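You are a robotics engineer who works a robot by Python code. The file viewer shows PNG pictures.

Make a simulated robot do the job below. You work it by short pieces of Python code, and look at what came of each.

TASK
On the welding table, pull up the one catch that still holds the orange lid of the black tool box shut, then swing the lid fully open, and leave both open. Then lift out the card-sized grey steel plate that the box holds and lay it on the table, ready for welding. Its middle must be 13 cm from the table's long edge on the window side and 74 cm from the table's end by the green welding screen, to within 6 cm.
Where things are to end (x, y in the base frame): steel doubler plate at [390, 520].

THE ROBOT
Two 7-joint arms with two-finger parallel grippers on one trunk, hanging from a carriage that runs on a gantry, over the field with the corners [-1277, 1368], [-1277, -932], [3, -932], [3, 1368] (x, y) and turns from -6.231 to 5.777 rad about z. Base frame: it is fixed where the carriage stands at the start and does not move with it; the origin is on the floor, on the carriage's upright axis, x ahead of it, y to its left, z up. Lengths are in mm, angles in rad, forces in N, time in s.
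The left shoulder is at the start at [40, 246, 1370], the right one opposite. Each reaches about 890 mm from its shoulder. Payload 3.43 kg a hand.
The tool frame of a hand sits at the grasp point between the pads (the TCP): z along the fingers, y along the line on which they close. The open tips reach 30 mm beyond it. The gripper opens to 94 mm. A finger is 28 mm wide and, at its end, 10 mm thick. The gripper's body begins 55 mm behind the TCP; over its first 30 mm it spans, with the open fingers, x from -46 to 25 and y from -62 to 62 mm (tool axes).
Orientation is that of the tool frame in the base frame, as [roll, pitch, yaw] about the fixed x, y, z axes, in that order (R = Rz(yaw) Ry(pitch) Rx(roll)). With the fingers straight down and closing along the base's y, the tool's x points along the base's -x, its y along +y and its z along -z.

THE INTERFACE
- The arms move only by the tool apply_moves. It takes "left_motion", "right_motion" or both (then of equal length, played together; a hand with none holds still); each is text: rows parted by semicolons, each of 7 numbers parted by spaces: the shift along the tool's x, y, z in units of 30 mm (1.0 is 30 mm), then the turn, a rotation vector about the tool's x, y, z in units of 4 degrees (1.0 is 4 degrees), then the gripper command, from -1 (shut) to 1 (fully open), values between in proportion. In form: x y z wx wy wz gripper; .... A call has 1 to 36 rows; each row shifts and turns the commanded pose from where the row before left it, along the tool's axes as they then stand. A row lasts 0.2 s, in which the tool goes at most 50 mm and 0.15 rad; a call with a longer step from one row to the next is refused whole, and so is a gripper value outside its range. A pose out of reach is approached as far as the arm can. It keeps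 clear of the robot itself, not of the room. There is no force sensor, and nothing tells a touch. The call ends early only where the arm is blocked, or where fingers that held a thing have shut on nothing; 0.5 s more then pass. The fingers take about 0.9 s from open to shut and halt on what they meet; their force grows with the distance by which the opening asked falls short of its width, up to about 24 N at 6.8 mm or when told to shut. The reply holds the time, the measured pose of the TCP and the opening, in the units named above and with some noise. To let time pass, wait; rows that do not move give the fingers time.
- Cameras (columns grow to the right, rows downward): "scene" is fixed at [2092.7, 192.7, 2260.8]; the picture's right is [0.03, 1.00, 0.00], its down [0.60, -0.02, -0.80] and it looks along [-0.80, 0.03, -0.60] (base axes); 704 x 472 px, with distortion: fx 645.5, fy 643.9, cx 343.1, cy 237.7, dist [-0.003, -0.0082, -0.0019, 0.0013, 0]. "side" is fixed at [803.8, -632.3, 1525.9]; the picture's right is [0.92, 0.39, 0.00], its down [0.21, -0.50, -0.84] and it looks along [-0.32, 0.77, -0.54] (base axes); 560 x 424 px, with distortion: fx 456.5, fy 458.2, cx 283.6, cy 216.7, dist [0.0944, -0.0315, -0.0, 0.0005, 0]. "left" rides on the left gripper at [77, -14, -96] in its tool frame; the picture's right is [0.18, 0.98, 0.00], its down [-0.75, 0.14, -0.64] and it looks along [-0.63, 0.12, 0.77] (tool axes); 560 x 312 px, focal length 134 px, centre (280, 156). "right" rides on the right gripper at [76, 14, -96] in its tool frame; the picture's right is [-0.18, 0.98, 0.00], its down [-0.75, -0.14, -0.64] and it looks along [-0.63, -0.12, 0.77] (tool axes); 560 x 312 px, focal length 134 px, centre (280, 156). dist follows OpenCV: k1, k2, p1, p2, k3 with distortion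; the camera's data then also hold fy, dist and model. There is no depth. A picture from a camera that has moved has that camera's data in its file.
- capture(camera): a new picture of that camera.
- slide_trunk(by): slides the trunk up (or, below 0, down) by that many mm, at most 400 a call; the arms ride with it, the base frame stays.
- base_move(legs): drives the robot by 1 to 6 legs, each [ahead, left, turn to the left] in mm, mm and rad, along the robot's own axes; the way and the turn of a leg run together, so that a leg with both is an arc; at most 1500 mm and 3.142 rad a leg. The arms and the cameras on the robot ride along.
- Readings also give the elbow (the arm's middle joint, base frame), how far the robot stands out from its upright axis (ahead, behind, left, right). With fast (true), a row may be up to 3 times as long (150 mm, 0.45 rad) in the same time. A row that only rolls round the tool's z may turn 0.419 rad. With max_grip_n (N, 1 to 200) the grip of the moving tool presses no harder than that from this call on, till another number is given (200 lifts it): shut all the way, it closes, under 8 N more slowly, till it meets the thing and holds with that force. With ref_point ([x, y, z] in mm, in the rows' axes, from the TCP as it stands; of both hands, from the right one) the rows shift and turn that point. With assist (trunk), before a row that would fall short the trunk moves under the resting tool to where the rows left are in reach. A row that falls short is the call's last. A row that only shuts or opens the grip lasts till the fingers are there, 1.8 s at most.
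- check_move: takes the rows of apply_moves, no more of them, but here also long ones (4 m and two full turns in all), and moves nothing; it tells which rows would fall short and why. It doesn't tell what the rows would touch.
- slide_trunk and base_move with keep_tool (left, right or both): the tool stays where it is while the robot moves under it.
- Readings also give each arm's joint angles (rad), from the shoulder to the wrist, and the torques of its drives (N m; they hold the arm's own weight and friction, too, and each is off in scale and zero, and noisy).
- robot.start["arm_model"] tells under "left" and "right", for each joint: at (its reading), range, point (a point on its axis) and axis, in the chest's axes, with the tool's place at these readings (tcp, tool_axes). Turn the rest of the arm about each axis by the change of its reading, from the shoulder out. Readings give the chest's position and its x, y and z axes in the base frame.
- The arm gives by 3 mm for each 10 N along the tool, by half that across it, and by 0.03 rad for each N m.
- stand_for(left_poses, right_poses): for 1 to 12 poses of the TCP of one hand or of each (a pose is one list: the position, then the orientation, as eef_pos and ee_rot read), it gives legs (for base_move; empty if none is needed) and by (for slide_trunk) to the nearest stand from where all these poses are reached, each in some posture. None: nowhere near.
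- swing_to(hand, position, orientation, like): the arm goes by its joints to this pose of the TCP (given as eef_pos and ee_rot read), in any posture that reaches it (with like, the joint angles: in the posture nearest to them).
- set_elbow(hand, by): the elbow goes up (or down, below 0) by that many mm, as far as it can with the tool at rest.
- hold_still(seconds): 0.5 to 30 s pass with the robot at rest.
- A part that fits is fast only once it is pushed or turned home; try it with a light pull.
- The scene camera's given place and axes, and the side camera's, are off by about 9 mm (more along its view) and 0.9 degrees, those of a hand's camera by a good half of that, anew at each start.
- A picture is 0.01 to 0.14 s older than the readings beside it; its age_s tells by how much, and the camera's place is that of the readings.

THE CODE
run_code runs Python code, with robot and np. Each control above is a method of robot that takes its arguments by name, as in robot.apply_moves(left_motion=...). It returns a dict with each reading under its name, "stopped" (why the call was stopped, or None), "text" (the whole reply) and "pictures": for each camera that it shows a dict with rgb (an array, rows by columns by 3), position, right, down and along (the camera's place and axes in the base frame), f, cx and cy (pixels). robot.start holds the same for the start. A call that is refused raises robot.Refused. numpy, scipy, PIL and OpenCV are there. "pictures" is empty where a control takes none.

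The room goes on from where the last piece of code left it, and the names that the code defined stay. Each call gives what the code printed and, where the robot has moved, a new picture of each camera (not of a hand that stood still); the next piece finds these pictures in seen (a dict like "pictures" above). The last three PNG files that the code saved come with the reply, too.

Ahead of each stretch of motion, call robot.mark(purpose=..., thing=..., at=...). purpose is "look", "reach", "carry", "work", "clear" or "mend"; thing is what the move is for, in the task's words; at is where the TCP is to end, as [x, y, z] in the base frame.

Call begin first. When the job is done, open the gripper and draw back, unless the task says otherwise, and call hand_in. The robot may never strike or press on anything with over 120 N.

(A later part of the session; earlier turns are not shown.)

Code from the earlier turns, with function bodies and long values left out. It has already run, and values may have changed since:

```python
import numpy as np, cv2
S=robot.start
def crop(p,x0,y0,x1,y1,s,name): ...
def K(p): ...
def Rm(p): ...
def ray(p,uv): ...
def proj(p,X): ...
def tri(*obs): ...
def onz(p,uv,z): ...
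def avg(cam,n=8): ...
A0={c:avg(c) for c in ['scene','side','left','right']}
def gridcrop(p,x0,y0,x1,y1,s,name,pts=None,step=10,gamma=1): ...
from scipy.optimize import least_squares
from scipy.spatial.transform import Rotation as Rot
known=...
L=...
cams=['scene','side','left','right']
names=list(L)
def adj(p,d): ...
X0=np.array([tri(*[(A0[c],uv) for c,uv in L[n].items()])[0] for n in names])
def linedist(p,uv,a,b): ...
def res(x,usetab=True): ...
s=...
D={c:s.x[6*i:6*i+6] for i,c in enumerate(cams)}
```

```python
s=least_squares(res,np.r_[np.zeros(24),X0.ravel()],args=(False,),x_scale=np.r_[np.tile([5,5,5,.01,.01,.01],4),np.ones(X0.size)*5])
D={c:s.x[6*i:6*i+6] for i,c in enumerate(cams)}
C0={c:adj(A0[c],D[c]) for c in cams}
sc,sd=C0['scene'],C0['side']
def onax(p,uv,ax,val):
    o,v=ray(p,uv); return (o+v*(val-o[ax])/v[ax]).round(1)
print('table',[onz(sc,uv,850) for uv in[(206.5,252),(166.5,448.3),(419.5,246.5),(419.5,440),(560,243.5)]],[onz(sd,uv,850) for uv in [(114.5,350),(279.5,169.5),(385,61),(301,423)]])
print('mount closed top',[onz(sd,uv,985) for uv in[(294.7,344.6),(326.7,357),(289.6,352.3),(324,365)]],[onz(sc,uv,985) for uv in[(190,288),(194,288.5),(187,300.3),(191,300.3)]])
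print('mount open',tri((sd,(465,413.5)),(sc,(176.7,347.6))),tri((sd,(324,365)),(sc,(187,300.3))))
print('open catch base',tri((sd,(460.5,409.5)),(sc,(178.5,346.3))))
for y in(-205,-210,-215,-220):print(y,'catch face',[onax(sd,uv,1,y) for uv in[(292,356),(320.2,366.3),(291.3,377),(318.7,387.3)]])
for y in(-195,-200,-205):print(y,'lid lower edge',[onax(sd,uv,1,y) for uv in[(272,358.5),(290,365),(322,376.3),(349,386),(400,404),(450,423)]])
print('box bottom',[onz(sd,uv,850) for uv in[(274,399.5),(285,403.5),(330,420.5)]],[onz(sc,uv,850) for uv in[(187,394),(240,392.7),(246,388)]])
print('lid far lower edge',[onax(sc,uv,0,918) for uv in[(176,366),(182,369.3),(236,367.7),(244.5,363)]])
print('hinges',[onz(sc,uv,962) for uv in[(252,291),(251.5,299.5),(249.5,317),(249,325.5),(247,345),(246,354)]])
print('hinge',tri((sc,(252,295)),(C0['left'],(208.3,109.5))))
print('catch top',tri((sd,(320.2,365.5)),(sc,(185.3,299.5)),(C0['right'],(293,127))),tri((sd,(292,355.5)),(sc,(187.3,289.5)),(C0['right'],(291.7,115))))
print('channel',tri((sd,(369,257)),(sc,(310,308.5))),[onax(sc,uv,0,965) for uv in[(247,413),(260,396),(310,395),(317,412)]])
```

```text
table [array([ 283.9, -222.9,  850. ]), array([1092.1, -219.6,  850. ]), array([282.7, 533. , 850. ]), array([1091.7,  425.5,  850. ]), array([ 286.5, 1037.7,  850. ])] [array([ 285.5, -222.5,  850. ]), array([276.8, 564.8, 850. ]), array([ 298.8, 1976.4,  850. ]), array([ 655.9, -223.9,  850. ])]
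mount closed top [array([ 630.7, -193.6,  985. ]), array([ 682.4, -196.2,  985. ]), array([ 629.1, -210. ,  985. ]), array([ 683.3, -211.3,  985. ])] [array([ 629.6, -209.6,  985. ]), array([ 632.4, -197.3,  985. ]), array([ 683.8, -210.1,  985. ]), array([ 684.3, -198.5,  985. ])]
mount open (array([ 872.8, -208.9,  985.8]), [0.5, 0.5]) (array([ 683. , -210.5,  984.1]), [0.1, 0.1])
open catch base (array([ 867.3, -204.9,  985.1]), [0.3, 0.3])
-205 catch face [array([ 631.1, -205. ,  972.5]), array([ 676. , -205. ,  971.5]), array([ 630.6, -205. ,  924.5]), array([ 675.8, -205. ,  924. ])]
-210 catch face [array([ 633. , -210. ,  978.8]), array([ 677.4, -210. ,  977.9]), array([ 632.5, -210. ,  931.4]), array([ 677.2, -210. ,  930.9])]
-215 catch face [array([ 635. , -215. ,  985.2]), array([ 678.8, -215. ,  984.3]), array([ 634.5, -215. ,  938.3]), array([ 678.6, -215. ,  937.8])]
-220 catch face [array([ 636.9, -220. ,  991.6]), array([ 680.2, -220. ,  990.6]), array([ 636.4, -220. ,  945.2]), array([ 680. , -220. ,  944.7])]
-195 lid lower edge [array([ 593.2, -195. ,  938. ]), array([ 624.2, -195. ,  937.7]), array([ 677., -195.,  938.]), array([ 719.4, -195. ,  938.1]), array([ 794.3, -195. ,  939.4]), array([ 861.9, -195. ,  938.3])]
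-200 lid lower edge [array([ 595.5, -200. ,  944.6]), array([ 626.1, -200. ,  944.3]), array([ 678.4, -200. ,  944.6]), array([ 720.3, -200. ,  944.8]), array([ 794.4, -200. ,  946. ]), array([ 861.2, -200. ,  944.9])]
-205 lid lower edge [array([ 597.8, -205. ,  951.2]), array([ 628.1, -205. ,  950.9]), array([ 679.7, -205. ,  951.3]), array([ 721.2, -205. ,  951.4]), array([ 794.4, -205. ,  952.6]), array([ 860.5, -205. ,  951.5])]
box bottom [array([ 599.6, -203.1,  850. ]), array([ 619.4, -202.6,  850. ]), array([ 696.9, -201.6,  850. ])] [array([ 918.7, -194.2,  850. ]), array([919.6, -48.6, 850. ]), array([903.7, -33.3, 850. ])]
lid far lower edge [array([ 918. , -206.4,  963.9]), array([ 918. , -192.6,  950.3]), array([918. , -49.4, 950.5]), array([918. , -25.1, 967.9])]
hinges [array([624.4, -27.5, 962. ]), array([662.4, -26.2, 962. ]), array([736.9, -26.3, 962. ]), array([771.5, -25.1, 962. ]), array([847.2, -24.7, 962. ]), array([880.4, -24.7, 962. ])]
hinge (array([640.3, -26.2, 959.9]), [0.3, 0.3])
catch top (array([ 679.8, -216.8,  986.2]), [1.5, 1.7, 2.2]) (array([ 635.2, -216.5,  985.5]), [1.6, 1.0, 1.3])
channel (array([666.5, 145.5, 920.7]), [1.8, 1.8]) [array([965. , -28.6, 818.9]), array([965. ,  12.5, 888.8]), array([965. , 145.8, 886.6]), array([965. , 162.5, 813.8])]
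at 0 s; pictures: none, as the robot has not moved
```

```python
AM=S['arm_model']
def fk(h,q):
    m=AM[h];R=np.eye(3);t=np.zeros(3);pts=[]
    for i in range(7):
        a=np.array(m['axis'][i]);p=np.array(m['point'][i]);Ri=Rot.from_rotvec(a/np.linalg.norm(a)*(q[i]-m['at'][i])).as_matrix()
        pts.append(R@p+t)
        t=t+R@(p-Ri@p);R=R@Ri
    return R@np.array(m['tcp'])+t,R@np.array(m['tool_axes']).T,np.array(pts)
def Ra(al):
    a=np.radians(al);z=np.array([0,np.cos(a),-np.sin(a)]);y=np.array([1.,0,0]);return np.array([np.cross(y,z),y,z]).T
def eul(R):return list(Rot.from_matrix(R).as_euler('xyz'))
def rx(deg):return Rot.from_euler('x',-deg,degrees=True).as_matrix()  # opening sense
XC=656.5
Hh=np.array([XC,-26,955.]);Pv=np.array([XC,-208.5,981.]);G0=np.array([XC,-213,945.])
def G(th,ph):return Hh+rx(ph)@(Pv+rx(th)@(G0-Pv)-Hh)
def tp(th,ph,al,d=23):
    R=Ra(al);return G(th,ph)-R[:,2]*d,R
keys=[(0,0,0),(55,0,15),(100,0,60),(145,0,105),(160,0,110),(160,40,115),(160,80,120),(160,115,125)]
poses=[list(tp(*k)[0])+eul(tp(*k)[1]) for k in keys]
for p in poses:print(np.array(p))
print(robot.stand_for(right_poses=poses))
def ik(h,p,R,q0,chest,yaw=0,w=1.0):
    Rc=Rot.from_euler('z',yaw).as_matrix();pc=Rc.T@(p-chest);Rt=Rc.T@R
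    rg=np.array(AM[h]['range']);mid=rg.mean(1);hw=(rg[:,1]-rg[:,0])/2
    def f(q):
        t,Rr,_=fk(h,q);return np.r_[t-pc,300*Rot.from_matrix(Rr@Rt.T).as_rotvec(),w*(q-q0),2*((q-mid)/hw)**5]
    s=least_squares(f,np.clip(q0,rg[:,0]+1e-3,rg[:,1]-1e-3),bounds=(rg[:,0],rg[:,1]));return s.x,np.linalg.norm(s.fun[:6])
for (by,dz,yaw) in[(0,-250,0),(-100,-200,0),(0,-150,.4),(-100,-150,.4),(100,-200,.4)]:
    q=np.array(S['right_joint angles']);print(by,dz,yaw);ch=np.array([0,by,1370+dz])
    for k in keys[::-1]:
        q,e=ik('right',*tp(*k),q,ch,yaw);print('  ',k,q.round(2),round(e,1),(Rot.from_euler('z',yaw).apply(fk('right',q)[2][3])+ch).round())
print([onz(sc,uv,0) for uv in[(70,290),(0,455)]])
```

```text
solution.py:74: UserWarning: Gimbal lock detected. Setting third angle to zero since it is not possible to uniquely determine all angles.
[ 656.5   -236.     945.      -1.571   -1.571    0.   ]
[ 656.5   -262.787  969.99     3.142   -1.309    1.571]
[ 656.5   -254.672 1011.602    3.142   -0.524    1.571]
[ 656.5   -219.51  1035.287    3.142    0.262    1.571]
[ 656.5   -208.718 1037.981    3.142    0.349    1.571]
[ 656.5   -122.829 1145.361    3.142    0.436    1.571]
[ 656.5     12.841 1173.264    3.142    0.524    1.571]
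[ 656.5    123.355 1120.633    3.142    0.611    1.571]
{'stopped': None, 'text': 'legs: [[0.0, 0.0, 1.047]]\nby: -300.0', 'legs': [[0.0, 0.0, 1.047]], 'by': -300.0, 'pictures': {}}
0 -250 0
   (160, 115, 125) [ 1.82 -0.4   0.02  0.03 -0.81 -2.01  2.7 ] 146.7 [ 334. -115. 1228.]
   (160, 80, 120) [ 1.9  -0.4  -0.16  0.03 -0.42 -2.01  2.26] 55.8 [ 323. -109. 1250.]
   (160, 40, 115) [ 1.86 -0.26 -0.21  0.03 -0.37 -2.01  2.09] 18.2 [ 343. -153. 1244.]
   (160, 0, 110) [ 1.69 -0.05  0.06  0.03 -1.17 -2.01  2.77] 25.5 [ 372. -231. 1192.]
   (145, 0, 105) [ 1.69 -0.01  0.15  0.03 -1.22 -2.01  2.78] 25.8 [ 373. -248. 1189.]
   (100, 0, 60) [ 1.55  0.22  0.94  0.03 -1.28 -2.01  2.66] 22.8 [ 366. -344. 1131.]
   (55, 0, 15) [ 1.31  0.28  1.68  0.03 -0.99 -2.01  2.26] 13.5 [ 345. -369. 1034.]
   (0, 0, 0) [ 1.21  0.22  1.93  0.03 -0.93 -2.01  2.17] 7.2 [ 339. -350.  995.]
-100 -200 0
   (160, 115, 125) [ 1.75 -0.4   0.09  0.03 -0.97 -1.9   2.89] 228.3 [ 342. -216. 1257.]
   (160, 80, 120) [ 1.83 -0.4   0.07  0.03 -0.79 -2.01  2.7 ] 125.7 [ 334. -216. 1281.]
   (160, 40, 115) [ 1.76 -0.4  -0.21  0.09 -0.31 -2.01  2.19] 3.9 [ 338. -208. 1259.]
   (160, 0, 110) [ 1.62 -0.21  0.08  0.03 -1.22 -2.01  2.98] 3.4 [ 370. -280. 1217.]
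   (145, 0, 105) [ 1.61 -0.16  0.17  0.03 -1.27 -2.01  3.  ] 6.2 [ 373. -296. 1215.]
   (100, 0, 60) [ 1.48  0.08  0.79  0.03 -1.47 -1.83  2.92] 16.3 [ 377. -396. 1162.]
   (55, 0, 15) [ 1.21  0.13  1.67  0.03 -1.37 -1.92  2.56] 0.2 [ 350. -421. 1050.]
   (0, 0, 0) [ 1.14  0.03  1.89  0.12 -1.13 -1.92  2.26] 0.1 [ 342. -387. 1019.]
0 -150 0.4
   (160, 115, 125) [ 1.63 -0.29 -0.49  0.03  0.   -2.01  2.13] 19.5 [ 383.   15. 1267.]
   (160, 80, 120) [ 1.7  -0.15 -0.59  0.03  0.3  -2.01  1.68] 75.8 [ 407.  -22. 1288.]
   (160, 40, 115) [ 1.61  0.05 -0.79  0.03  1.03 -2.01  0.81] 111.8 [ 443.  -76. 1256.]
   (160, 0, 110) [ 1.43  0.2  -0.74  0.03  1.47 -2.01  0.34] 97.8 [ 461. -125. 1196.]
   (145, 0, 105) [ 1.45  0.24 -0.65  0.03  1.47 -2.01  0.29] 98.4 [ 465. -139. 1203.]
   (100, 0, 60) [ 1.44  0.51  0.16  0.03  1.47 -2.01 -0.05] 85.5 [ 470. -254. 1212.]
   (55, 0, 15) [ 1.2   0.68  1.11  0.03  0.95 -2.01  0.22] 65.4 [ 440. -336. 1143.]
   (0, 0, 0) [ 1.07  0.65  1.47  0.03  0.72 -2.01  0.4 ] 55.6 [ 426. -335. 1101.]
-100 -150 0.4
   (160, 115, 125) [ 1.63 -0.39 -0.45  0.06 -0.   -2.01  2.24] 48.3 [ 359.  -61. 1266.]
   (160, 80, 120) [ 1.72 -0.26 -0.41  0.03  0.   -2.01  2.1 ] 32.6 [ 386.  -97. 1296.]
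   (160, 40, 115) [ 1.63 -0.11 -0.7   0.03  0.79 -2.01  1.19] 86.2 [ 417. -129. 1264.]
   (160, 0, 110) [ 1.43  0.03 -0.75  0.03  1.47 -2.01  0.51] 85.4 [ 440. -167. 1195.]
   (145, 0, 105) [ 1.44  0.06 -0.67  0.03  1.47 -2.01  0.47] 87.6 [ 446. -180. 1202.]
   (100, 0, 60) [ 1.47  0.34  0.14  0.03  1.47 -2.01  0.11] 92.9 [ 473. -295. 1217.]
   (55, 0, 15) [ 1.24  0.5   1.02  0.03  1.39 -2.01 -0.13] 66.4 [ 458. -375. 1144.]
   (0, 0, 0) [ 1.14  0.48  1.32  0.03  1.23 -2.01 -0.06] 52.2 [ 447. -376. 1106.]
100 -200 0.4
   (160, 115, 125) [ 1.7  -0.15 -0.55  0.03  0.01 -2.01  1.96] 71.4 [ 407.   78. 1239.]
   (160, 80, 120) [ 1.78  0.01 -0.67  0.03  0.32 -2.01  1.46] 109.1 [ 428.   30. 1264.]
   (160, 40, 115) [ 1.71  0.24 -0.84  0.03  1.01 -2.01  0.62] 123.7 [ 458.  -36. 1236.]
   (160, 0, 110) [ 1.52  0.4  -0.76  0.03  1.47 -2.01  0.13] 102.0 [ 472.  -89. 1176.]
   (145, 0, 105) [ 1.53  0.44 -0.67  0.03  1.47 -2.01  0.08] 99.4 [ 473. -104. 1182.]
   (100, 0, 60) [ 1.53  0.7   0.12  0.03  1.2  -2.01  0.08] 82.8 [ 457. -213. 1190.]
   (55, 0, 15) [ 1.16  0.88  1.47  0.03  0.01 -2.01  1.14] 66.6 [ 405. -302. 1097.]
   (0, 0, 0) [ 1.03  0.81  1.79  0.03  0.   -2.01  1.16] 66.2 [ 400. -288. 1055.]
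[array([ -506.2, -1153. ,     0. ]), array([  499.1, -1137.6,     0. ])]
at 0 s; pictures: scene, side
```

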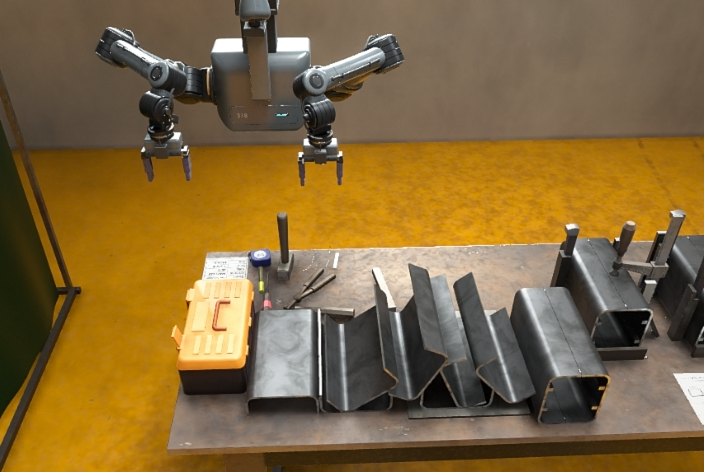

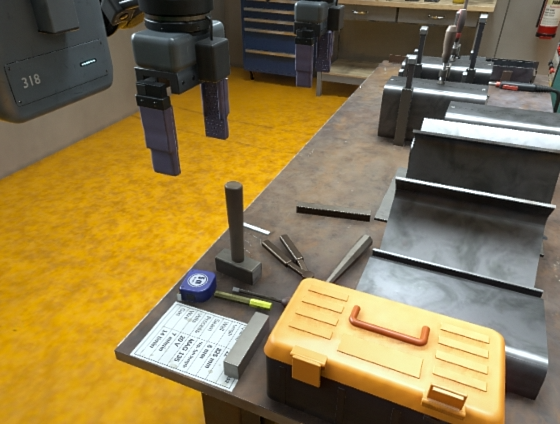

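```python
import warnings,time;warnings.filterwarnings('ignore')
def fkb(h,Q):
    m=AM[h];N=len(Q);R=np.tile(np.eye(3),(N,1,1));t=np.zeros((N,3));pts=[];axs=[]
    for i in range(7):
        a=np.array(m['axis'][i]);a=a/np.linalg.norm(a);p=np.array(m['point'][i])
        Kx=np.array([[0,-a[2],a[1]],[a[2],0,-a[0]],[-a[1],a[0],0]]);d=(Q[:,i]-m['at'][i])[:,None,None]
        Ri=np.eye(3)+np.sin(d)*Kx+(1-np.cos(d))*(Kx@Kx)
        pts.append(R@p+t);axs.append(R@a)
        t=t+np.einsum('nij,nj->ni',R,p-Ri@p);R=R@Ri
    U,_,V=np.linalg.svd(np.array(m['tool_axes']).T)
    return R@np.array(m['tcp'])+t,R@(U@V),np.stack(pts,1),np.stack(axs,1)
def ikb(h,Pc,Rt,Q,it=40,mg=.04):
    rg=np.array(AM[h]['range']);lo=rg[:,0]+mg;hi=rg[:,1]-mg;Q=np.clip(Q,lo,hi)
    for k in range(it):
        t,R,pts,axs=fkb(h,Q)
        e=np.c_[Pc-t,250*Rot.from_matrix(Rt@R.transpose(0,2,1)).as_rotvec()]
        J=np.concatenate([np.cross(axs,t[:,None]-pts),250*axs],2).transpose(0,2,1)
        for rep in range(2):
            dq=np.einsum('nij,ni->nj',J,np.linalg.solve(J@J.transpose(0,2,1)+150*np.eye(6),e[...,None])[...,0])
            blk=((Q<=lo)&(dq<0))|((Q>=hi)&(dq>0));J=J*(~blk)[:,None,:]
        dq*=np.minimum(1,.4/np.maximum(1e-9,np.abs(dq).max(1)))[:,None]
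        Q=np.clip(Q+dq,lo,hi)
    return Q,np.linalg.norm(e,axis=1)
rng=np.random.default_rng(0)
def allik(h,p,R,ch,yaw,n=60):
    rg=np.array(AM[h]['range']);Rc=Rot.from_euler('z',yaw).as_matrix()
    Q,e=ikb(h,Rc.T@(p-ch),Rc.T@R,rng.uniform(rg[:,0],rg[:,1],(n,7)));return Q[e<1.5],e.min()
print(fkb('right',np.zeros((1,7))))
Fz=np.diag([-1.,-1,1])
t0=time.time()
for (by,dz,yaw) in[(0,-300,1.047),(0,-250,0),(-100,-200,.5),(-200,-200,.8)]:
    print(by,dz,yaw)
    for k in keys:
        p,R=tp(*k);Q,e=allik('right',p,R,np.array([0,by,1370+dz]),yaw)
        print('  ',k,len(Q),round(e,1),(Q.min(0).round(2),Q.max(0).round(2)) if len(Q) else '')
print(time.time()-t0)
```

```text
(array([[  39.957, -246.402, -890.033]]), array([[[-1., -0., -0.],
        [-0.,  1., -0.],
        [ 0., -0., -1.]]]), array([[[  40.   , -173.2  ,    0.   ],
        [  40.   , -246.2  ,    0.   ],
        [  39.974, -246.16 , -101.651],
        [  71.235, -246.231, -338.807],
        [  40.006, -246.243, -621.824],
        [  40.02 , -246.308, -700.033],
        [  40.018, -246.335, -755.033]]]), array([[[ 0., -1.,  0.],
        [-1.,  0., -0.],
        [ 0., -0., -1.],
        [ 0., -1.,  0.],
        [-1.,  0., -0.],
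        [ 0., -1.,  0.],
        [-0., -0., -1.]]]))
0 -300 1.047
   (0, 0, 0) 14 0.0 (array([ 1.61,  2.32, -2.18,  1.25, -1.32,  1.5 , -2.96]), array([ 1.75,  2.47, -1.7 ,  1.48,  1.43,  1.53, -0.64]))
   (55, 0, 15) 14 0.0 (array([ 1.3 ,  2.31, -2.05,  1.25, -1.29,  1.49, -2.96]), array([ 1.38,  2.48, -1.56,  1.49,  1.43,  1.51, -0.69]))
   (100, 0, 60) 15 0.0 (array([-0.1 ,  2.41, -1.88,  1.52, -1.43,  0.94, -2.76]), array([ 0.96,  2.52, -1.1 ,  1.61,  1.43,  1.09, -1.16]))
   (145, 0, 105) 17 0.0 (array([ 0.36,  0.15, -0.76,  1.77, -1.43,  0.62, -2.43]), array([ 2.93,  2.53,  1.89,  1.91,  1.43,  0.93, -1.26]))
   (160, 0, 110) 5 0.0 (array([ 1.99,  0.13,  1.13,  1.8 , -0.07,  0.61, -1.84]), array([ 2.79,  0.26,  1.86,  1.93,  1.43,  0.91, -1.24]))
   (160, 40, 115) 11 0.0 (array([ 2.23, -0.08,  1.22,  1.6 , -0.9 ,  0.99, -2.23]), array([ 2.92,  0.09,  2.28,  1.71,  1.43,  1.18, -0.94]))
   (160, 80, 120) 14 0.0 (array([ 2.47, -0.16,  1.76,  1.36, -1.42,  1.41, -2.59]), array([ 2.65,  0.02,  2.44,  1.57,  1.42,  1.47, -0.38]))
   (160, 115, 125) 13 0.0 (array([ 2.17, -0.17,  2.18,  1.16, -1.43,  1.55, -2.67]), array([ 2.48,  0.04,  2.35,  1.42,  1.33,  1.8 , -0.01]))
0 -250 0
   (0, 0, 0) 27 0.0 (array([ 1.16,  0.36, -1.64,  0.23, -0.98,  1.44, -2.74]), array([ 1.41,  0.7 , -1.31,  0.83,  1.07,  1.85, -0.84]))
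   (55, 0, 15) 25 0.0 (array([ 1.28,  0.38, -2.03,  0.18, -1.18,  1.39, -2.91]), array([ 1.59,  0.76, -1.45,  0.91,  1.22,  1.96, -0.64]))
   (100, 0, 60) 10 0.0 (array([ 1.93,  0.34, -2.53,  0.62, -1.42,  1.08, -2.84]), array([ 2.14,  0.45, -2.17,  1.04, -0.6 ,  1.17, -2.13]))
   (145, 0, 105) 8 0.0 (array([ 2.03, -0.26,  2.49,  0.61,  1.2 ,  1.15, -0.53]), array([ 2.11, -0.2 ,  2.53,  0.79,  1.4 ,  1.16, -0.32]))
   (160, 0, 110) 13 0.0 (array([ 2.02, -0.31,  2.5 ,  0.59,  1.13,  1.21, -0.55]), array([ 2.11, -0.23,  2.53,  0.79,  1.38,  1.26, -0.29]))
   (160, 40, 115) 0 32.1 
   (160, 80, 120) 0 95.7 
   (160, 115, 125) 0 143.5 
-100 -200 0.5
   (0, 0, 0) 28 0.0 (array([ 0.11,  0.94, -2.53,  1.22, -1.34,  0.83, -2.85]), array([ 1.53,  1.39,  0.1 ,  1.44,  1.29,  1.1 , -1.16]))
   (55, 0, 15) 29 0.0 (array([-1.  ,  1.06, -2.52,  1.31, -1.43,  0.65, -2.75]), array([ 2.12,  2.11,  0.57,  1.54,  1.33,  1.02, -1.13]))
   (100, 0, 60) 24 0.0 (array([-1.11,  0.17, -2.27,  1.53, -1.43,  0.41, -2.35]), array([ 2.52,  2.53,  2.53,  1.71,  1.43,  0.81, -0.96]))
   (145, 0, 105) 11 0.0 (array([ 2.06, -0.36,  1.95,  1.51,  0.44,  0.68, -1.11]), array([ 2.39, -0.18,  2.52,  1.63,  1.22,  0.91, -0.7 ]))
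   (160, 0, 110) 12 0.0 (array([ 2.18, -0.36,  2.18,  1.54,  0.41,  0.85, -1.09]), array([ 2.36, -0.24,  2.53,  1.6 ,  0.93,  0.95, -0.8 ]))
   (160, 40, 115) 10 0.0 (array([ 2.24, -0.3 ,  2.26,  1.06,  0.73,  1.21, -0.71]), array([ 2.4 , -0.27,  2.53,  1.29,  1.43,  1.32, -0.16]))
   (160, 80, 120) 0 12.8 
   (160, 115, 125) 0 58.4 
-200 -200 0.8
   (0, 0, 0) 29 0.0 (array([-1.11,  0.69, -2.53,  1.5 , -1.43,  0.55, -2.75]), array([ 2.92,  2.31,  2.49,  1.68,  1.42,  0.91, -1.31]))
   (55, 0, 15) 32 0.0 (array([-1.11,  0.85, -2.29,  1.63, -1.43,  0.47, -2.58]), array([ 2.91,  2.15,  2.34,  1.79,  1.4 ,  0.84, -1.29]))
   (100, 0, 60) 32 0.0 (array([-1.11,  0.2 , -1.8 ,  1.79, -1.43,  0.32, -2.13]), array([ 2.91,  2.5 ,  2.42,  1.92,  1.43,  0.66, -1.03]))
   (145, 0, 105) 25 0.0 (array([-0.61, -0.29,  0.17,  1.63, -1.42,  0.55, -1.89]), array([ 2.51,  2.53,  2.53,  1.79,  1.43,  0.9 , -0.59]))
   (160, 0, 110) 22 0.0 (array([-0.66, -0.33,  0.32,  1.58, -1.43,  0.61, -1.9 ]), array([ 2.46,  2.53,  2.53,  1.75,  1.43,  0.95, -0.52]))
   (160, 40, 115) 9 0.0 (array([ 2.25, -0.2 ,  2.12,  1.21,  0.39,  1.19, -0.86]), array([ 2.48, -0.19,  2.52,  1.45,  1.43,  1.34, -0.1 ]))
   (160, 80, 120) 6 0.0 (array([ 2.01, -0.27,  2.44,  0.66, -0.86,  1.9 , -1.89]), array([ 2.07, -0.26,  2.53,  0.71, -0.76,  1.97, -1.76]))
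   (160, 115, 125) 0 39.3 
0.5409188270568848
at 0 s; pictures: none, as the robot has not moved
```

```python
from scipy.spatial.transform import Slerp
def interp(keys,n=4):
    out=[keys[0]]
    for a,b in zip(keys[:-1],keys[1:]):
        for i in range(1,n+1):out.append(tuple(np.array(a)+(np.array(b)-a)*i/n))
    return out
def track(h,path,CH,YAW,Q,gain=.15,inner=4):
    rg=np.array(AM[h]['range']);mid=rg.mean(1);hw=(rg[:,1]-rg[:,0])/2
    Rc=Rot.from_euler('z',YAW[:,None]).as_matrix();Qs=[];Es=[]
    for p,R in path:
        Pc=np.einsum('nji,nj->ni',Rc,p-CH);Rt=Rc.transpose(0,2,1)@R
        for r in range(inner):
            u=(Q-mid)/hw;Q,e=ikb(h,Pc,Rt,Q-gain*u**7,it=4)
        Qs.append(Q);Es.append(e)
    return np.stack(Qs,1),np.stack(Es,1)
keys=[(0,0,0),(55,0,0),(100,0,45),(145,0,90),(160,0,90),(160,40,90),(160,80,90),(160,115,90)]
path=[tp(*k) for k in interp(keys)]
st=np.array([(by,dz,yaw) for by in range(-500,201,100) for dz in(-50,-100,-150,-200,-250,-300) for yaw in(.2,.35,.5,.65,.8,1.,1.2,1.4)])
CH=np.c_[np.zeros(len(st)),st[:,0],1370+st[:,1]];YAW=st[:,2]
q0=np.array(S['right_joint angles']);t,R0,_,_=fkb('right',q0[None]);Rc=Rot.from_euler('z',YAW[:,None]).as_matrix()
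p0=CH+Rc@t[0];Rs=Rc@R0[0];pe,Re=path[0];pe=pe+[0,-60,0]
rv=Rot.from_matrix(Re@Rs.transpose(0,2,1)).as_rotvec()
app=[(p0+(pe-p0)*s_,Rot.from_rotvec(rv*s_).as_matrix()@Rs) for s_ in np.linspace(0,1,16)]
Qs,Es=track('right',app+path,CH,YAW,np.tile(q0,(len(st),1)))
rg=np.array(AM['right']['range']);marg=np.minimum(Qs-rg[:,0],rg[:,1]-Qs)[:,16:].min((1,2))
trav=np.abs(np.diff(Qs,axis=1)).sum((1,2));mx=np.abs(np.diff(Qs,axis=1))[:,16:].max((1,2))
ok=np.where(Es.max(1)<3)[0]
for i in ok[np.argsort(-marg[ok])][:40]:print(st[i],marg[i].round(2),trav[i].round(1),mx[i].round(2))
print(len(ok))
```

```text
0
at 0 s; pictures: none, as the robot has not moved
```

```python
first=np.array([np.argmax(np.r_[e[16:]>3,True]) for e in Es])
o=np.argsort(Es[:,16:].max(1))[:6]
for i in o:print(st[i],Es[i].round().astype(int))
i=o[0];print(Qs[i,::2].round(2))
```

```text
[-300.   -50.     0.5] [ 0  0  0  0  0  0  0  0  0  0  0  0  0  0  0  0  0  0  0  0 12 52 58 81 17  0  3 15 29 29 29 29 28 42 52 55 51 39 17  0  7 26 43 61 76]
[-400.   -50.     0.8] [ 0  0  0  0  0  0  0  0  0  0  0 11 23 32 38 13  4  6 10 15 20 47 72 86  0  0  3 20 39 39 39 38 38 53 63 66 61 48 23  0  6 27 44 62 80]
[-500.   -50.     1.2] [ 0  0  0  0  0  0  0  0  0  0  0  3  8 13 18 23 13 16 20 24 30 57 80 91  0  0  9 28 51 51 51 51 51 68 79 85 82 69 48 17  0 13 33 50 67]
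[-300.    -50.      0.65] [ 0  0  0  0  0  0  0  0  0  0  0  0  0  6 14 19 15  8 11 17 26 46 80 99 89 13 20 31 48 49 49 49 49 67 80 87 87 79 62 33  8  0 11 28 43]
[-400.  -100.     0.8] [  0   0   0   0   0   0   0   0   0  21  51  76  97  31  37  42  33  53  56  44  63  83 100  79  10  19  30  50  73  73  73  72  72  86  94  95  86
  69   0   0  11  30  47  63  80]
[-400.  -50.    1.] [  0   0   0   0   0   0   0   0   0   0   0  14  32  49  63  22  18  20  23  27  32  68  87 107  11  12  23  38  62  62  62  62  62  80  93 101 102
  95  80  55  21   0   1  21  37]
[[ 2.44  0.48 -2.25  1.56 -1.39  0.74  2.45]
 [ 2.29  0.61 -2.21  1.5  -1.33  0.81  2.59]
 [ 2.09  0.74 -2.08  1.43 -1.29  0.85  2.72]
 [ 1.84  0.87 -1.88  1.36 -1.23  0.87  2.85]
 [ 1.48  0.94 -1.52  1.27 -1.23  0.86  2.94]
 [ 1.05  0.9  -1.01  1.12 -1.31  0.79  2.95]
 [ 0.77  0.78 -0.61  0.95 -1.37  0.72  2.95]
 [ 0.62  0.64 -0.31  0.75 -1.4   0.67  2.95]
 [ 0.63  0.46 -0.11  0.59 -1.38  0.5   2.93]
 [ 0.6   0.47 -0.04  0.63 -1.43  0.46  2.93]
 [ 0.58  0.5  -0.04  0.68 -1.43  0.48  2.96]
 [ 0.66  0.49  0.01  0.71 -1.43  0.07  2.96]
 [ 0.92 -0.36  1.25  1.41 -0.69 -1.97  1.93]
 [ 0.62 -0.19  0.41  1.53  0.   -1.97  1.8 ]
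 [ 0.65  0.04 -0.08  1.4   0.21 -1.97  1.92]
 [ 0.67  0.05 -0.1   1.39  0.25 -1.97  1.91]
 [ 0.68  0.05 -0.12  1.37  0.27 -1.97  1.9 ]
 [ 0.81  0.01 -0.16  1.31  0.3  -1.97  1.92]
 [ 1.02 -0.07 -0.2   1.04  0.33 -1.97  1.96]
 [ 1.26 -0.2  -0.07  0.7   0.02 -1.97  2.26]
 [ 1.49 -0.28 -0.02  0.28 -0.   -1.76  2.35]
 [ 1.33 -0.33 -0.09  0.52 -0.01 -1.81  2.41]
 [ 1.26 -0.32 -0.13  0.55 -0.26 -1.72  2.68]]
at 0 s; pictures: none, as the robot has not moved
```

```python
def Rb(al):return Ra(al)@Fz
def tp(th,ph,al,d=23):
    R=Rb(al);return G(th,ph)-R[:,2]*d,R
def search(keys,st,top=25):
    global Qs,Es
    path=[tp(*k) for k in interp(keys)]
    CH=np.c_[np.zeros(len(st)),st[:,0],1370+st[:,1]];YAW=st[:,2]
    q0=np.array(S['right_joint angles']);t,R0,_,_=fkb('right',q0[None]);Rc=Rot.from_euler('z',YAW[:,None]).as_matrix()
    p0=CH+Rc@t[0];Rs=Rc@R0[0];pe,Re=path[0];pe=pe+[0,-60,0]
    rv=Rot.from_matrix(Re@Rs.transpose(0,2,1)).as_rotvec()
    app=[(p0+(pe-p0)*s_,Rot.from_rotvec(rv*s_).as_matrix()@Rs) for s_ in np.linspace(0,1,16)]
    Qs,Es=track('right',app+path,CH,YAW,np.tile(q0,(len(st),1)))
    marg=np.minimum(Qs-rg[:,0],rg[:,1]-Qs)[:,16:].min((1,2))
    trav=np.abs(np.diff(Qs,axis=1)).sum((1,2));mx=np.abs(np.diff(Qs,axis=1))[:,16:].max((1,2))
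    ok=np.where(Es.max(1)<3)[0]
    for i in ok[np.argsort(-marg[ok])][:top]:print(i,st[i],marg[i].round(2),trav[i].round(1),mx[i].round(2))
    print(len(ok));return ok[np.argsort(-marg[ok])]
ok=search(keys,st,45)
print(Qs[ok[0],::2].round(2))
```

```text
261 [   0. -150.    1.] 0.15 23.5 0.18
205 [-100. -100.    1.] 0.1 23.3 0.3
158 [-200.  -100.     1.2] 0.09 23.2 0.22
241 [  0.   -50.     0.35] 0.07 25.0 0.36
249 [   0.   -100.      0.35] 0.06 25.7 1.0
269 [   0. -200.    1.] 0.06 23.4 0.19
150 [-200.   -50.     1.2] 0.06 25.1 0.19
316 [ 100.  -200.     0.8] 0.06 24.6 0.33
213 [-100. -150.    1.] 0.05 21.8 0.34
242 [  0.  -50.    0.5] 0.04 31.0 0.84
195 [-100.    -50.      0.65] 0.04 32.3 0.82
148 [-200.   -50.     0.8] 0.04 31.8 1.05
260 [   0.  -150.     0.8] 0.04 22.5 0.36
250 [   0.  -100.     0.5] 0.04 31.4 1.07
221 [-100. -200.    1.] 0.04 21.6 0.3
194 [-100.   -50.     0.5] 0.04 27.9 0.65
268 [   0.  -200.     0.8] 0.04 21.4 0.27
257 [   0.   -150.      0.35] 0.04 24.9 0.68
18
[[ 2.44  0.48 -2.25  1.56 -1.39  0.74  2.45]
 [ 2.52  0.93 -2.18  1.99 -1.35  0.42  2.5 ]
 [ 2.67  1.41 -2.23  2.27 -1.43  0.2   2.32]
 [ 1.78  1.93 -1.39  2.39 -1.25  0.16  1.93]
 [ 1.75  2.33 -1.56  2.32 -0.96  0.31  1.45]
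 [ 1.74  2.5  -1.73  2.09 -0.81  0.61  1.05]
 [ 1.71  2.48 -1.89  1.75 -0.71  1.    0.75]
 [ 1.73  2.3  -2.12  1.28 -0.64  1.48  0.51]
 [ 1.87  2.24 -2.25  1.19 -0.63  1.55  0.46]
 [ 1.84  2.23 -2.24  1.15 -0.64  1.61  0.45]
 [ 1.79  2.23 -2.2   1.14 -0.65  1.64  0.45]
 [ 1.45  2.27 -1.9   1.36 -0.75  1.32  0.45]
 [ 1.19  2.32 -1.62  1.56 -0.86  0.99  0.52]
 [ 0.96  2.32 -1.36  1.74 -1.    0.68  0.64]
 [ 0.67  2.28 -1.07  1.86 -1.17  0.44  0.82]
 [ 0.63  2.29 -1.05  1.87 -1.13  0.46  0.85]
 [ 0.6   2.3  -1.04  1.88 -1.11  0.47  0.87]
 [ 0.51  2.36 -0.83  1.88 -1.19  0.59  0.91]
 [ 0.38  2.4  -0.62  1.86 -1.23  0.69  1.  ]
 [ 0.22  2.41 -0.4   1.82 -1.24  0.76  1.12]
 [ 0.04  2.41 -0.19  1.78 -1.22  0.78  1.26]
 [-0.14  2.4  -0.02  1.74 -1.18  0.76  1.38]
 [-0.33  2.38  0.13  1.7  -1.13  0.71  1.48]]
at 0 s; pictures: none, as the robot has not moved
```

```python
for i in(241,249,260):
    print(st[i]);el=Rot.from_euler('z',st[i,2]).apply(fkb('right',Qs[i])[2][:,3])+[0,st[i,0],1370+st[i,1]]
    print(np.c_[Qs[i].round(2),el.round()][::2])
for (by,dz,yaw) in[(0,-100,.4),(-50,-100,.5),(0,-150,.6)]:
    print(by,dz,yaw)
    for k in keys:
        p,R=tp(*k);Q,e=allik('right',p,R,np.array([0,by,1370+dz]),yaw,200)
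        print('  ',k,len(Q),round(e,1),(Q.min(0).round(2),Q.max(0).round(2)) if len(Q) else '')
```

```text
.69  364.   -457.   1323.  ]
 [   1.81    1.12   -2.09    1.36   -1.05    0.48    0.67  383.   -434.   1346.  ]
 [   1.85    0.91   -2.1     1.37   -1.31    0.23    0.8   419.   -376.   1368.  ]
 [   1.85    0.9    -2.09    1.37   -1.31    0.23    0.8   420.   -374.   1368.  ]
 [   1.85    0.89   -2.09    1.37   -1.31    0.23    0.81  422.   -371.   1369.  ]
 [   1.98    0.82   -2.12    1.38   -1.38    0.32    0.87  423.   -351.   1405.  ]
 [   2.08    0.67   -2.18    1.35   -1.39    0.44    0.95  426.   -310.   1441.  ]
 [   2.11    0.49   -2.22    1.27   -1.36    0.56    1.03  428.   -254.   1464.  ]
 [   2.08    0.31   -2.25    1.13   -1.33    0.65    1.09  429.   -190.   1464.  ]
 [   2.01    0.14   -2.27    0.97   -1.3     0.71    1.12  426.   -132.   1446.  ]
 [   1.9    -0.03   -2.32    0.76   -1.27    0.77    1.13  418.    -76.   1410.  ]]
[   0.   -100.      0.35]
[[   2.44    0.48   -2.25    1.56   -1.39    0.74    2.45  372.   -271.   1494.  ]
 [   2.39    0.8    -2.16    1.78   -1.26    0.48    2.4   375.   -365.   1443.  ]
 [   2.26    1.1    -2.06    1.9    -1.15    0.3     2.18  359.   -439.   1373.  ]
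 [   2.08    1.35   -1.97    1.93   -0.96    0.26    1.87  324.   -489.   1310.  ]
 [   1.87    1.49   -1.94    1.86   -0.69    0.39    1.56  290.   -513.   1276.  ]
 [   1.64    1.52   -1.94    1.69   -0.37    0.66    1.36  283.   -517.   1262.  ]
 [   1.35    1.42   -1.92    1.42    0.11    0.99    1.37  307.   -502.   1242.  ]
 [   0.75    1.14   -1.41    0.89    0.73    1.4     1.71  336.   -453.   1149.  ]
 [   0.7     0.95   -1.27    0.73    0.74    1.52    1.66  351.   -410.   1107.  ]
 [   0.69    0.97   -1.23    0.73    0.69    1.55    1.64  348.   -416.   1111.  ]
 [   0.69    1.02   -1.21    0.76    0.66    1.56    1.63  345.   -426.   1120.  ]
 [   1.61    1.18   -2.48    1.1     0.66    1.18    1.58  365.   -455.   1251.  ]
 [   1.96    1.22   -2.35    1.33   -0.7     0.89    0.73  355.   -464.   1301.  ]
 [   1.98    1.11   -2.18    1.39   -1.12    0.53    0.69  378.   -436.   1323.  ]
 [   1.99    0.89   -2.17    1.39   -1.35    0.3     0.8   413.   -375.   1349.  ]
 [   2.      0.88   -2.17    1.39   -1.35    0.31    0.81  414.   -372.   1351.  ]
 [   2.      0.87   -2.18    1.39   -1.35    0.31    0.82  415.   -370.   1352.  ]
 [   2.13    0.77   -2.23    1.38   -1.41    0.43    0.86  414.   -344.   1391.  ]
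 [   2.21    0.61   -2.29    1.32   -1.4     0.57    0.92  413.   -298.   1427.  ]
 [   2.22    0.43   -2.32    1.22   -1.38    0.69    0.99  413.   -240.   1445.  ]
 [   2.18    0.24   -2.34    1.08   -1.35    0.79    1.04  412.   -176.   1443.  ]
 [   2.1     0.08   -2.37    0.92   -1.31    0.86    1.08  410.   -119.   1423.  ]
 [   2.     -0.07   -2.44    0.74   -1.27    0.93    1.12  404.    -68.   1387.  ]]
[   0.  -150.     0.8]
[[   2.44    0.48   -2.25    1.56   -1.39    0.74    2.45  453.    -82.   1444.  ]
 [   2.48    0.89   -2.18    1.92   -1.33    0.44    2.46  492.   -203.   1392.  ]
 [   2.46    1.33   -2.08    2.14   -1.35    0.21    2.25  492.   -310.   1294.  ]
 [   2.3     1.75   -1.9     2.22   -1.31    0.13    1.88  435.   -391.   1191.  ]
 [   2.12    2.07   -1.82    2.17   -1.13    0.26    1.44  350.   -440.   1142.  ]
 [   2.02    2.23   -1.87    1.98   -0.96    0.53    1.07  297.   -458.   1132.  ]
 [   1.96    2.23   -1.99    1.68   -0.85    0.9     0.76  295.   -461.   1139.  ]
 [   1.94    2.07   -2.23    1.27   -0.75    1.38    0.5   340.   -447.   1151.  ]
 [   2.14    2.03   -2.44    1.21   -0.67    1.45    0.49  359.   -432.   1128.  ]
 [   2.09    2.02   -2.41    1.18   -0.66    1.5     0.5   360.   -434.   1136.  ]
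 [   2.02    2.02   -2.34    1.18   -0.66    1.52    0.51  358.   -437.   1145.  ]
 [   1.54    2.02   -1.87    1.38   -0.79    1.21    0.5   350.   -450.   1215.  ]
 [   1.22    2.04   -1.46    1.55   -0.99    0.88    0.54  351.   -447.   1266.  ]
 [   0.93    2.01   -1.08    1.69   -1.2     0.57    0.65  372.   -427.   1303.  ]
 [   0.36    2.02   -0.57    1.78   -1.32    0.37    0.85  413.   -377.   1353.  ]
 [   0.24    2.11   -0.56    1.81   -1.18    0.45    0.91  410.   -360.   1383.  ]
 [   0.19    2.16   -0.55    1.82   -1.11    0.48    0.94  409.   -351.   1395.  ]
 [   0.11    2.27   -0.39    1.81   -1.16    0.61    0.99  400.   -325.   1430.  ]
 [  -0.      2.36   -0.2     1.77   -1.18    0.73    1.06  401.   -291.   1455.  ]
 [  -0.15    2.42   -0.01    1.71   -1.2     0.8     1.16  412.   -249.   1467.  ]
 [  -0.32    2.47    0.19    1.63   -1.2     0.82    1.27  431.   -204.   1466.  ]
 [  -0.48    2.51    0.34    1.56   -1.2     0.8     1.35  451.   -164.   1454.  ]
 [  -0.67    2.52    0.51    1.48   -1.21    0.73    1.41  474.   -129.   1427.  ]]
0 -100 0.4
   (0, 0, 0) 91 0.0 (array([ 0.6 ,  0.72, -1.76,  0.34, -1.24,  1.45, -0.2 ]), array([ 1.07,  1.12, -0.8 ,  0.94,  1.24,  1.97,  2.23]))
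   (55, 0, 0) 86 0.0 (array([ 0.57,  0.79, -1.72,  0.41, -1.18,  1.5 , -0.12]), array([ 1.09,  1.17, -0.77,  0.93,  1.2 ,  1.97,  2.24]))
   (100, 0, 45) 106 0.0 (array([-1.11,  0.63, -2.51,  1.16, -1.43,  0.52,  0.28]), array([2.11, 2.47, 2.53, 1.43, 1.43, 0.95, 2.06]))
   (145, 0, 90) 122 0.0 (array([-1.11, -0.18, -2.53,  1.43, -1.43,  0.23,  0.79]), array([2.25, 2.53, 2.53, 1.6 , 1.43, 0.65, 2.3 ]))
   (160, 0, 90) 100 0.0 (array([-1.04, -0.19, -2.53,  1.43, -1.42,  0.24,  0.81]), array([2.26, 2.53, 2.53, 1.6 , 1.42, 0.66, 2.31]))
   (160, 40, 90) 93 0.0 (array([-0.9 , -0.28, -2.53,  1.38, -1.43,  0.53,  0.94]), array([2.4 , 2.53, 2.53, 1.54, 1.43, 0.85, 2.5 ]))
   (160, 80, 90) 54 0.0 (array([ 2.17, -0.32, -2.53,  1.13, -1.43,  0.69,  1.04]), array([2.3 , 0.35, 2.53, 1.25, 1.41, 0.88, 2.87]))
   (160, 115, 90) 30 0.0 (array([ 1.96,  0.03, -2.53,  0.76, -1.43,  0.73,  1.03]), array([ 2.1 ,  0.05, -2.24,  0.98, -1.04,  0.94,  1.35]))
-50 -100 0.5
   (0, 0, 0) 77 0.0 (array([ 0.28,  0.96, -1.32,  0.64, -1.43,  1.3 , -0.24]), array([ 0.72,  1.2 , -0.6 ,  1.13,  1.43,  1.4 ,  2.24]))
   (55, 0, 0) 96 0.0 (array([ 0.21,  0.99, -1.19,  0.66, -1.43,  1.36, -0.25]), array([ 0.8 ,  1.25, -0.57,  1.13,  1.43,  1.53,  2.3 ]))
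   (100, 0, 45) 109 0.0 (array([-1.11,  0.58, -2.53,  1.35, -1.43,  0.4 ,  0.41]), array([2.24, 2.5 , 2.53, 1.57, 1.43, 0.84, 1.99]))
   (145, 0, 90) 96 0.0 (array([-1.11, -0.2 , -2.53,  1.54, -1.43,  0.21,  0.92]), array([2.3 , 2.53, 2.53, 1.69, 1.43, 0.62, 2.31]))
   (160, 0, 90) 85 0.0 (array([-1.11, -0.21, -2.52,  1.53, -1.43,  0.22,  0.94]), array([2.3 , 2.53, 2.53, 1.69, 1.43, 0.62, 2.33]))
   (160, 40, 90) 92 0.0 (array([-0.86, -0.3 , -2.53,  1.46, -1.43,  0.52,  1.05]), array([2.44, 2.53, 2.53, 1.61, 1.43, 0.84, 2.54]))
   (160, 80, 90) 53 0.0 (array([ 2.17, -0.32, -2.53,  1.16, -1.43,  0.68,  1.12]), array([2.32, 0.39, 2.53, 1.29, 1.42, 0.89, 2.94]))
   (160, 115, 90) 36 0.0 (array([ 1.96,  0.05, -2.53,  0.73, -1.43,  0.75,  1.09]), array([ 2.08,  0.06, -2.27,  0.94, -1.08,  0.94,  1.37]))
0 -150 0.6
   (0, 0, 0) 77 0.0 (array([-0.49,  1.18, -0.77,  0.84, -1.43,  1.39, -0.18]), array([0.32, 1.31, 0.1 , 1.23, 1.43, 1.47, 2.29]))
   (55, 0, 0) 80 0.0 (array([-0.63,  1.11, -1.05,  0.8 , -1.43,  1.45, -0.27]), array([0.64, 1.35, 0.25, 1.21, 1.43, 1.71, 2.44]))
   (100, 0, 45) 103 0.0 (array([-1.11,  0.78, -2.26,  1.38, -1.43,  0.61,  0.38]), array([2.9 , 2.36, 2.33, 1.59, 1.43, 0.99, 1.96]))
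   (145, 0, 90) 89 0.0 (array([-0.46, -0.01, -0.36,  1.63, -1.43,  0.33,  0.84]), array([2.62, 2.53, 2.53, 1.79, 1.43, 0.72, 2.12]))
   (160, 0, 90) 89 0.0 (array([-0.48, -0.03, -0.33,  1.64, -1.43,  0.34,  0.86]), array([2.61, 2.53, 2.53, 1.79, 1.43, 0.73, 2.13]))
   (160, 40, 90) 73 0.0 (array([-0.47, -0.15,  0.06,  1.56, -1.43,  0.63,  0.97]), array([2.69, 2.53, 2.52, 1.73, 1.43, 0.96, 2.37]))
   (160, 80, 90) 39 0.0 (array([ 2.3 , -0.23, -2.53,  1.36, -1.43,  0.75,  1.11]), array([2.54, 0.57, 2.53, 1.51, 1.43, 1.  , 2.76]))
   (160, 115, 90) 57 0.0 (array([ 2.18, -0.27, -2.53,  1.14, -1.43,  0.68,  1.19]), array([2.31, 0.39, 2.53, 1.27, 1.31, 0.9 , 2.96]))
at 0 s; pictures: none, as the robot has not moved
```

```python
st=np.array([(by,dz,yaw) for by in(-100,-50,0,50,100) for dz in(0,-25,-50,-75,-100,-130) for yaw in(.25,.3,.35,.4,.45,.5)])
keys=[(0,0,3),(55,0,8),(100,0,50),(145,0,92),(160,0,92),(160,40,90),(160,80,88),(160,115,85)]
ok=search(keys,st,60)
```

```text
4 [-100.      0.      0.45] 0.12 26.0 0.58
44 [-50.   -25.     0.35] 0.11 24.3 0.48
10 [-100.    -25.      0.45] 0.1 25.0 0.53
39 [-50.    0.    0.4] 0.1 24.6 0.26
5 [-100.     0.     0.5] 0.1 26.9 0.63
50 [-50.   -50.     0.35] 0.1 23.3 0.51
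45 [-50.  -25.    0.4] 0.1 25.3 0.58
16 [-100.    -50.      0.45] 0.09 24.5 0.46
90 [  0.   -75.     0.25] 0.09 22.2 0.39
40 [-50.     0.     0.45] 0.09 26.7 0.48
85 [  0.  -50.    0.3] 0.09 22.5 0.29
56 [-50.   -75.     0.35] 0.09 22.6 0.48
11 [-100.   -25.     0.5] 0.09 26.2 0.56
51 [-50.  -50.    0.4] 0.08 24.4 0.61
22 [-100.    -75.      0.45] 0.08 24.0 0.47
96 [   0.   -100.      0.25] 0.08 21.1 0.41
91 [  0.  -75.    0.3] 0.08 22.7 0.63
43 [-50.  -25.    0.3] 0.08 23.4 0.31
62 [ -50.   -100.      0.35] 0.08 22.2 0.45
46 [-50.   -25.     0.45] 0.08 26.6 0.67
17 [-100.   -50.     0.5] 0.08 26.0 0.55
86 [  0.   -50.     0.35] 0.07 24.6 0.58
57 [-50.  -75.    0.4] 0.07 24.0 0.62
41 [-50.    0.    0.5] 0.07 28.3 0.58
97 [   0.  -100.     0.3] 0.07 21.8 0.57
52 [-50.   -50.     0.45] 0.07 26.1 0.74
92 [  0.   -75.     0.35] 0.07 24.1 0.59
23 [-100.   -75.     0.5] 0.06 25.4 0.55
63 [ -50.  -100.     0.4] 0.06 23.7 0.61
87 [  0.  -50.    0.4] 0.06 26.7 0.68
47 [-50.  -25.    0.5] 0.06 28.2 0.74
103 [   0.  -130.     0.3] 0.06 21.3 0.51
58 [-50.   -75.     0.45] 0.06 25.7 0.78
29 [-100.  -100.     0.5] 0.06 24.8 0.57
98 [   0.   -100.      0.35] 0.06 23.4 0.67
82 [  0.   -25.     0.45] 0.06 27.2 0.44
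69 [ -50.  -130.     0.4] 0.06 23.3 0.55
93 [  0.  -75.    0.4] 0.06 26.0 0.88
53 [-50.  -50.    0.5] 0.06 28.1 0.83
138 [  50.   -130.      0.25] 0.06 21.2 0.63
133 [  50.  -100.     0.3] 0.06 23.5 0.62
64 [ -50.   -100.      0.45] 0.05 25.6 0.75
88 [  0.   -50.     0.45] 0.05 28.4 0.74
35 [-100.  -130.     0.5] 0.05 24.0 0.62
104 [   0.   -130.      0.35] 0.05 23.0 0.76
59 [-50.  -75.    0.5] 0.05 27.9 0.81
49 [-50.  -50.    0.3] 0.05 22.7 0.42
99 [   0.  -100.     0.4] 0.05 25.5 1.02
83 [  0.  -25.    0.5] 0.05 29.3 0.65
139 [  50.  -130.     0.3] 0.05 22.7 0.64
70 [ -50.   -130.      0.45] 0.05 25.2 0.64
94 [  0.   -75.     0.45] 0.05 28.2 1.06
134 [  50.   -100.      0.35] 0.05 25.8 0.7
65 [ -50.  -100.     0.5] 0.05 27.8 0.73
129 [ 50.  -75.    0.4] 0.04 27.1 0.58
89 [  0.  -50.    0.5] 0.04 30.2 0.9
105 [   0.  -130.     0.4] 0.04 25.1 1.1
100 [   0.   -100.      0.45] 0.04 27.9 1.26
131 [ 50.  -75.    0.5] 0.04 31.9 1.09
95 [  0.  -75.    0.5] 0.04 30.3 1.13
72
at 0 s; pictures: none, as the robot has not moved
```

```python
def cur(r,h='right'):return np.array(r[h+'_eef_pos'],float),Rot.from_euler('xyz',r[h+'_ee_rot']).as_matrix()
def rows(p,R,wps):
    out=[]
    for q,Q,g in wps:
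        d=R.T@(q-p)/30;w=np.degrees(Rot.from_matrix(R.T@Q).as_rotvec())/4
        out.append(' '.join('%.4f'%v for v in[*d,*w,g]));p,R=q,Q
    return '; '.join(out)
def gv(mm):return float(np.clip(mm/47-1,-1,1))
def show(r):
    print(r['stopped']);print(r['text'])
robot.mark(purpose='reach',thing='the shut catch of the tool box',at=[656.5,-236,945])
r=robot.base_move(legs=[[-8,-40,0.38]],keep_tool='right');show(r)
r=robot.slide_trunk(by=-55);show(r)
p,R=cur(r)
pe,Re=tp(0,0,3);pe=pe+[0,-40,2]
def bez(ps,s):
    ps=[np.array(a,float) for a in ps]
    while len(ps)>1:ps=[a*(1-s)+b*s for a,b in zip(ps[:-1],ps[1:])]
    return ps[0]
def ease(n):
    v=np.minimum(1,np.minimum(np.arange(n)+1,n-np.arange(n))/2.5);return np.cumsum(v)/v.sum()
def slerp(R,Q,s):return R@Rot.from_rotvec(Rot.from_matrix(R.T@Q).as_rotvec()*s).as_matrix()
wp=[(bez([p,p+[50,-90,-110],pe+[0,-70,50],pe],s),slerp(R,Re,s),gv(94-24*s)) for s in ease(18)]
m=rows(p,R,wp);print(robot.check_move(right_motion=m)['text'])
```

```text
None
time: 3.8
left_eef_pos: [405.2, 323.0, 1301.5]
left_ee_rot: [3.142, 0.0, -2.762]
left_opening: 94.0
left_joint angles: [2.278, 0.482, -2.035, 1.604, -1.459, 0.609, 2.58]
left_joint torques: [22.38, -2.13, 5.69, -0.74, -0.24, -0.14, -0.12]
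left_elbow: [124.0, 417.0, 1561.5]
right_eef_pos: [518.4, -238.6, 1330.2]
right_ee_rot: [3.14, 0.003, 3.141]
right_opening: 93.9
right_joint angles: [2.833, 0.864, -2.552, 1.936, -1.463, 0.681, 2.676]
right_joint torques: [13.24, -7.72, 7.89, -4.19, 0.25, 0.03, -0.12]
right_elbow: [308.6, -448.3, 1583.0]
trunk travel left (down, up): [-523.0, 258.0]
robot x, y, heading: [0.5, -40.0, 0.382]
stands out: [565.0, 94.0, 459.0, 577.0]
chest position: [-0.7, -40.3, 1370.2]
chest axes: [[0.9282, 0.3721, 0.0], [-0.3721, 0.9282, 0.0001], [0.0, -0.0001, 1.0]]
None
time: 5.1
left_eef_pos: [405.0, 323.8, 1246.1]
left_ee_rot: [3.142, 0.0, -2.762]
left_opening: 94.0
left_joint angles: [2.278, 0.482, -2.035, 1.604, -1.459, 0.611, 2.58]
left_joint torques: [21.59, -1.87, 5.36, 0.15, -0.16, -0.31, -0.04]
left_elbow: [124.1, 416.4, 1507.5]
right_eef_pos: [518.7, -237.6, 1276.5]
right_ee_rot: [3.14, 0.003, -3.141]
right_opening: 93.9
right_joint angles: [2.833, 0.862, -2.553, 1.936, -1.463, 0.682, 2.676]
right_joint torques: [12.1, -8.1, 7.36, -4.51, 0.39, 0.07, -0.13]
right_elbow: [309.4, -446.2, 1530.6]
trunk travel left (down, up): [-468.0, 313.0]
robot x, y, heading: [0.6, -40.0, 0.382]
stands out: [566.0, 94.0, 459.0, 577.0]
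chest position: [-0.3, -40.6, 1315.1]
chest axes: [[0.9282, 0.3722, 0.0001], [-0.3722, 0.9282, 0.0], [-0.0001, 0.0, 1.0]]
every row is in reach
at 5 s; pictures: scene, right, left, side
```

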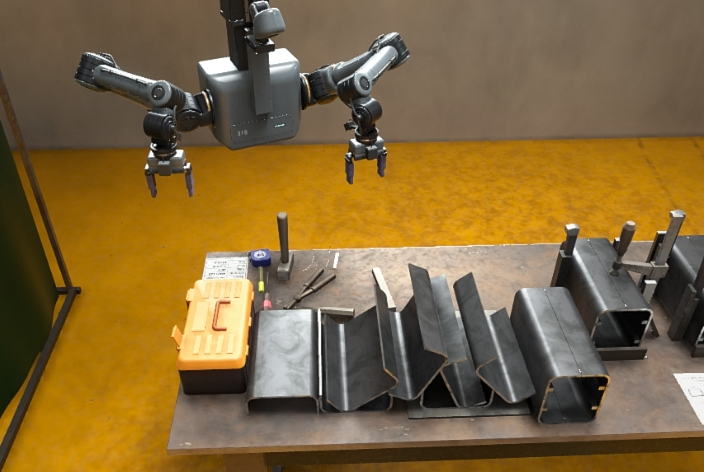

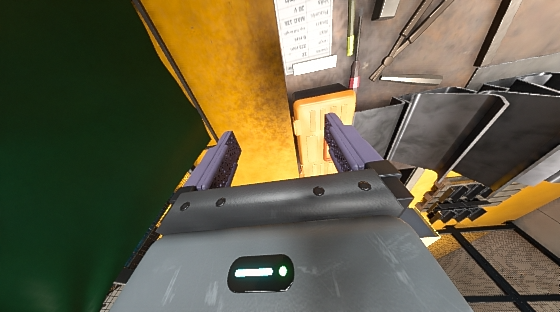

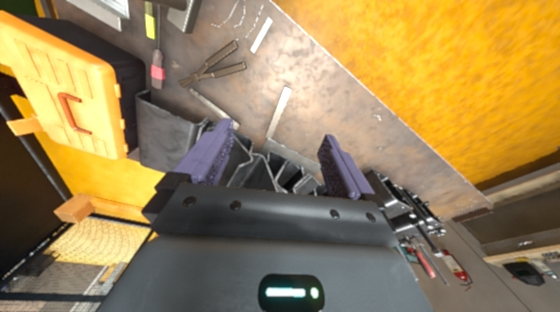

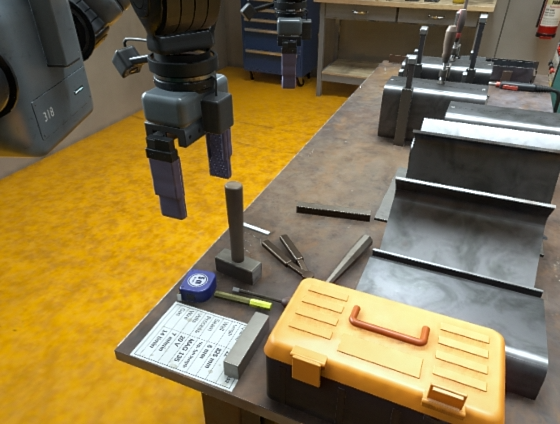

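```python
A1={c:avg(c,4) for c in cams};r1=r
full=wp[1::2]+[(*tp(*k),0.4) for k in interp(keys,3)]
t=robot.check_move(right_motion=rows(p,R,full))['text'];print(len(full),t)
print(np.array([w[0]+w[1][:,2]*30 for w in wp]).round())
if 'every row' in t:
    r=robot.apply_moves(right_motion=m);show(r);cmd=(wp[-1][0],wp[-1][1]);print(cmd[0],eul(cmd[1]))
    A2={c:avg(c,6) for c in ['scene','side','right']};r2=r
    gridcrop(A2['right'],180,50,380,200,6,'a.png')
    gridcrop(A2['side'],250,310,380,424,8,'b.png',gamma=.7)
    gridcrop(A2['scene'],120,260,220,360,9,'c.png')
```

```text
31 every row is in reach
[[ 523. -243. 1238.]
 [ 533. -253. 1222.]
 [ 545. -265. 1200.]
 [ 557. -274. 1178.]
 [ 570. -282. 1156.]
 [ 582. -289. 1134.]
 [ 594. -293. 1112.]
 [ 605. -296. 1090.]
 [ 616. -297. 1069.]
 [ 626. -297. 1049.]
 [ 635. -295. 1030.]
 [ 642. -291. 1012.]
 [ 649. -286.  996.]
 [ 653. -279.  981.]
 [ 656. -270.  968.]
 [ 658. -260.  957.]
 [ 657. -251.  950.]
 [ 656. -246.  947.]]
None
time: 9.6
left_eef_pos: [404.7, 323.9, 1246.0]
left_ee_rot: [3.142, 0.0, -2.762]
left_opening: 94.0
left_joint angles: [2.276, 0.483, -2.033, 1.604, -1.461, 0.607, 2.58]
left_joint torques: [22.08, -1.23, 6.18, 0.15, -0.26, -0.09, -0.1]
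left_elbow: [124.1, 416.4, 1507.5]
right_eef_pos: [656.3, -276.1, 947.0]
right_ee_rot: [3.131, 1.52, -1.584]
right_opening: 69.1
right_joint angles: [0.648, 0.841, -1.213, 0.508, 0.806, 1.621, 1.689]
right_joint torques: [15.27, 12.42, 5.14, 0.83, 1.42, -0.1, -0.16]
right_elbow: [360.8, -411.3, 1122.8]
right joints allow a turn about the tool's z of: [2.793, -4.189]
trunk travel left (down, up): [-468.0, 313.0]
robot x, y, heading: [0.5, -40.0, 0.382]
stands out: [575.0, 94.0, 460.0, 692.0]
chest position: [-0.4, -40.6, 1314.9]
chest axes: [[0.9282, 0.3722, 0.0], [-0.3722, 0.9282, 0.0], [0.0, 0.0, 1.0]]
[ 656.5   -275.968  948.204] [np.float64(-3.141592653589788), np.float64(1.5184364492350668), np.float64(-1.5707963267948912)]
at 10 s; pictures: scene, right, side, a.png, b.png, c.png
```

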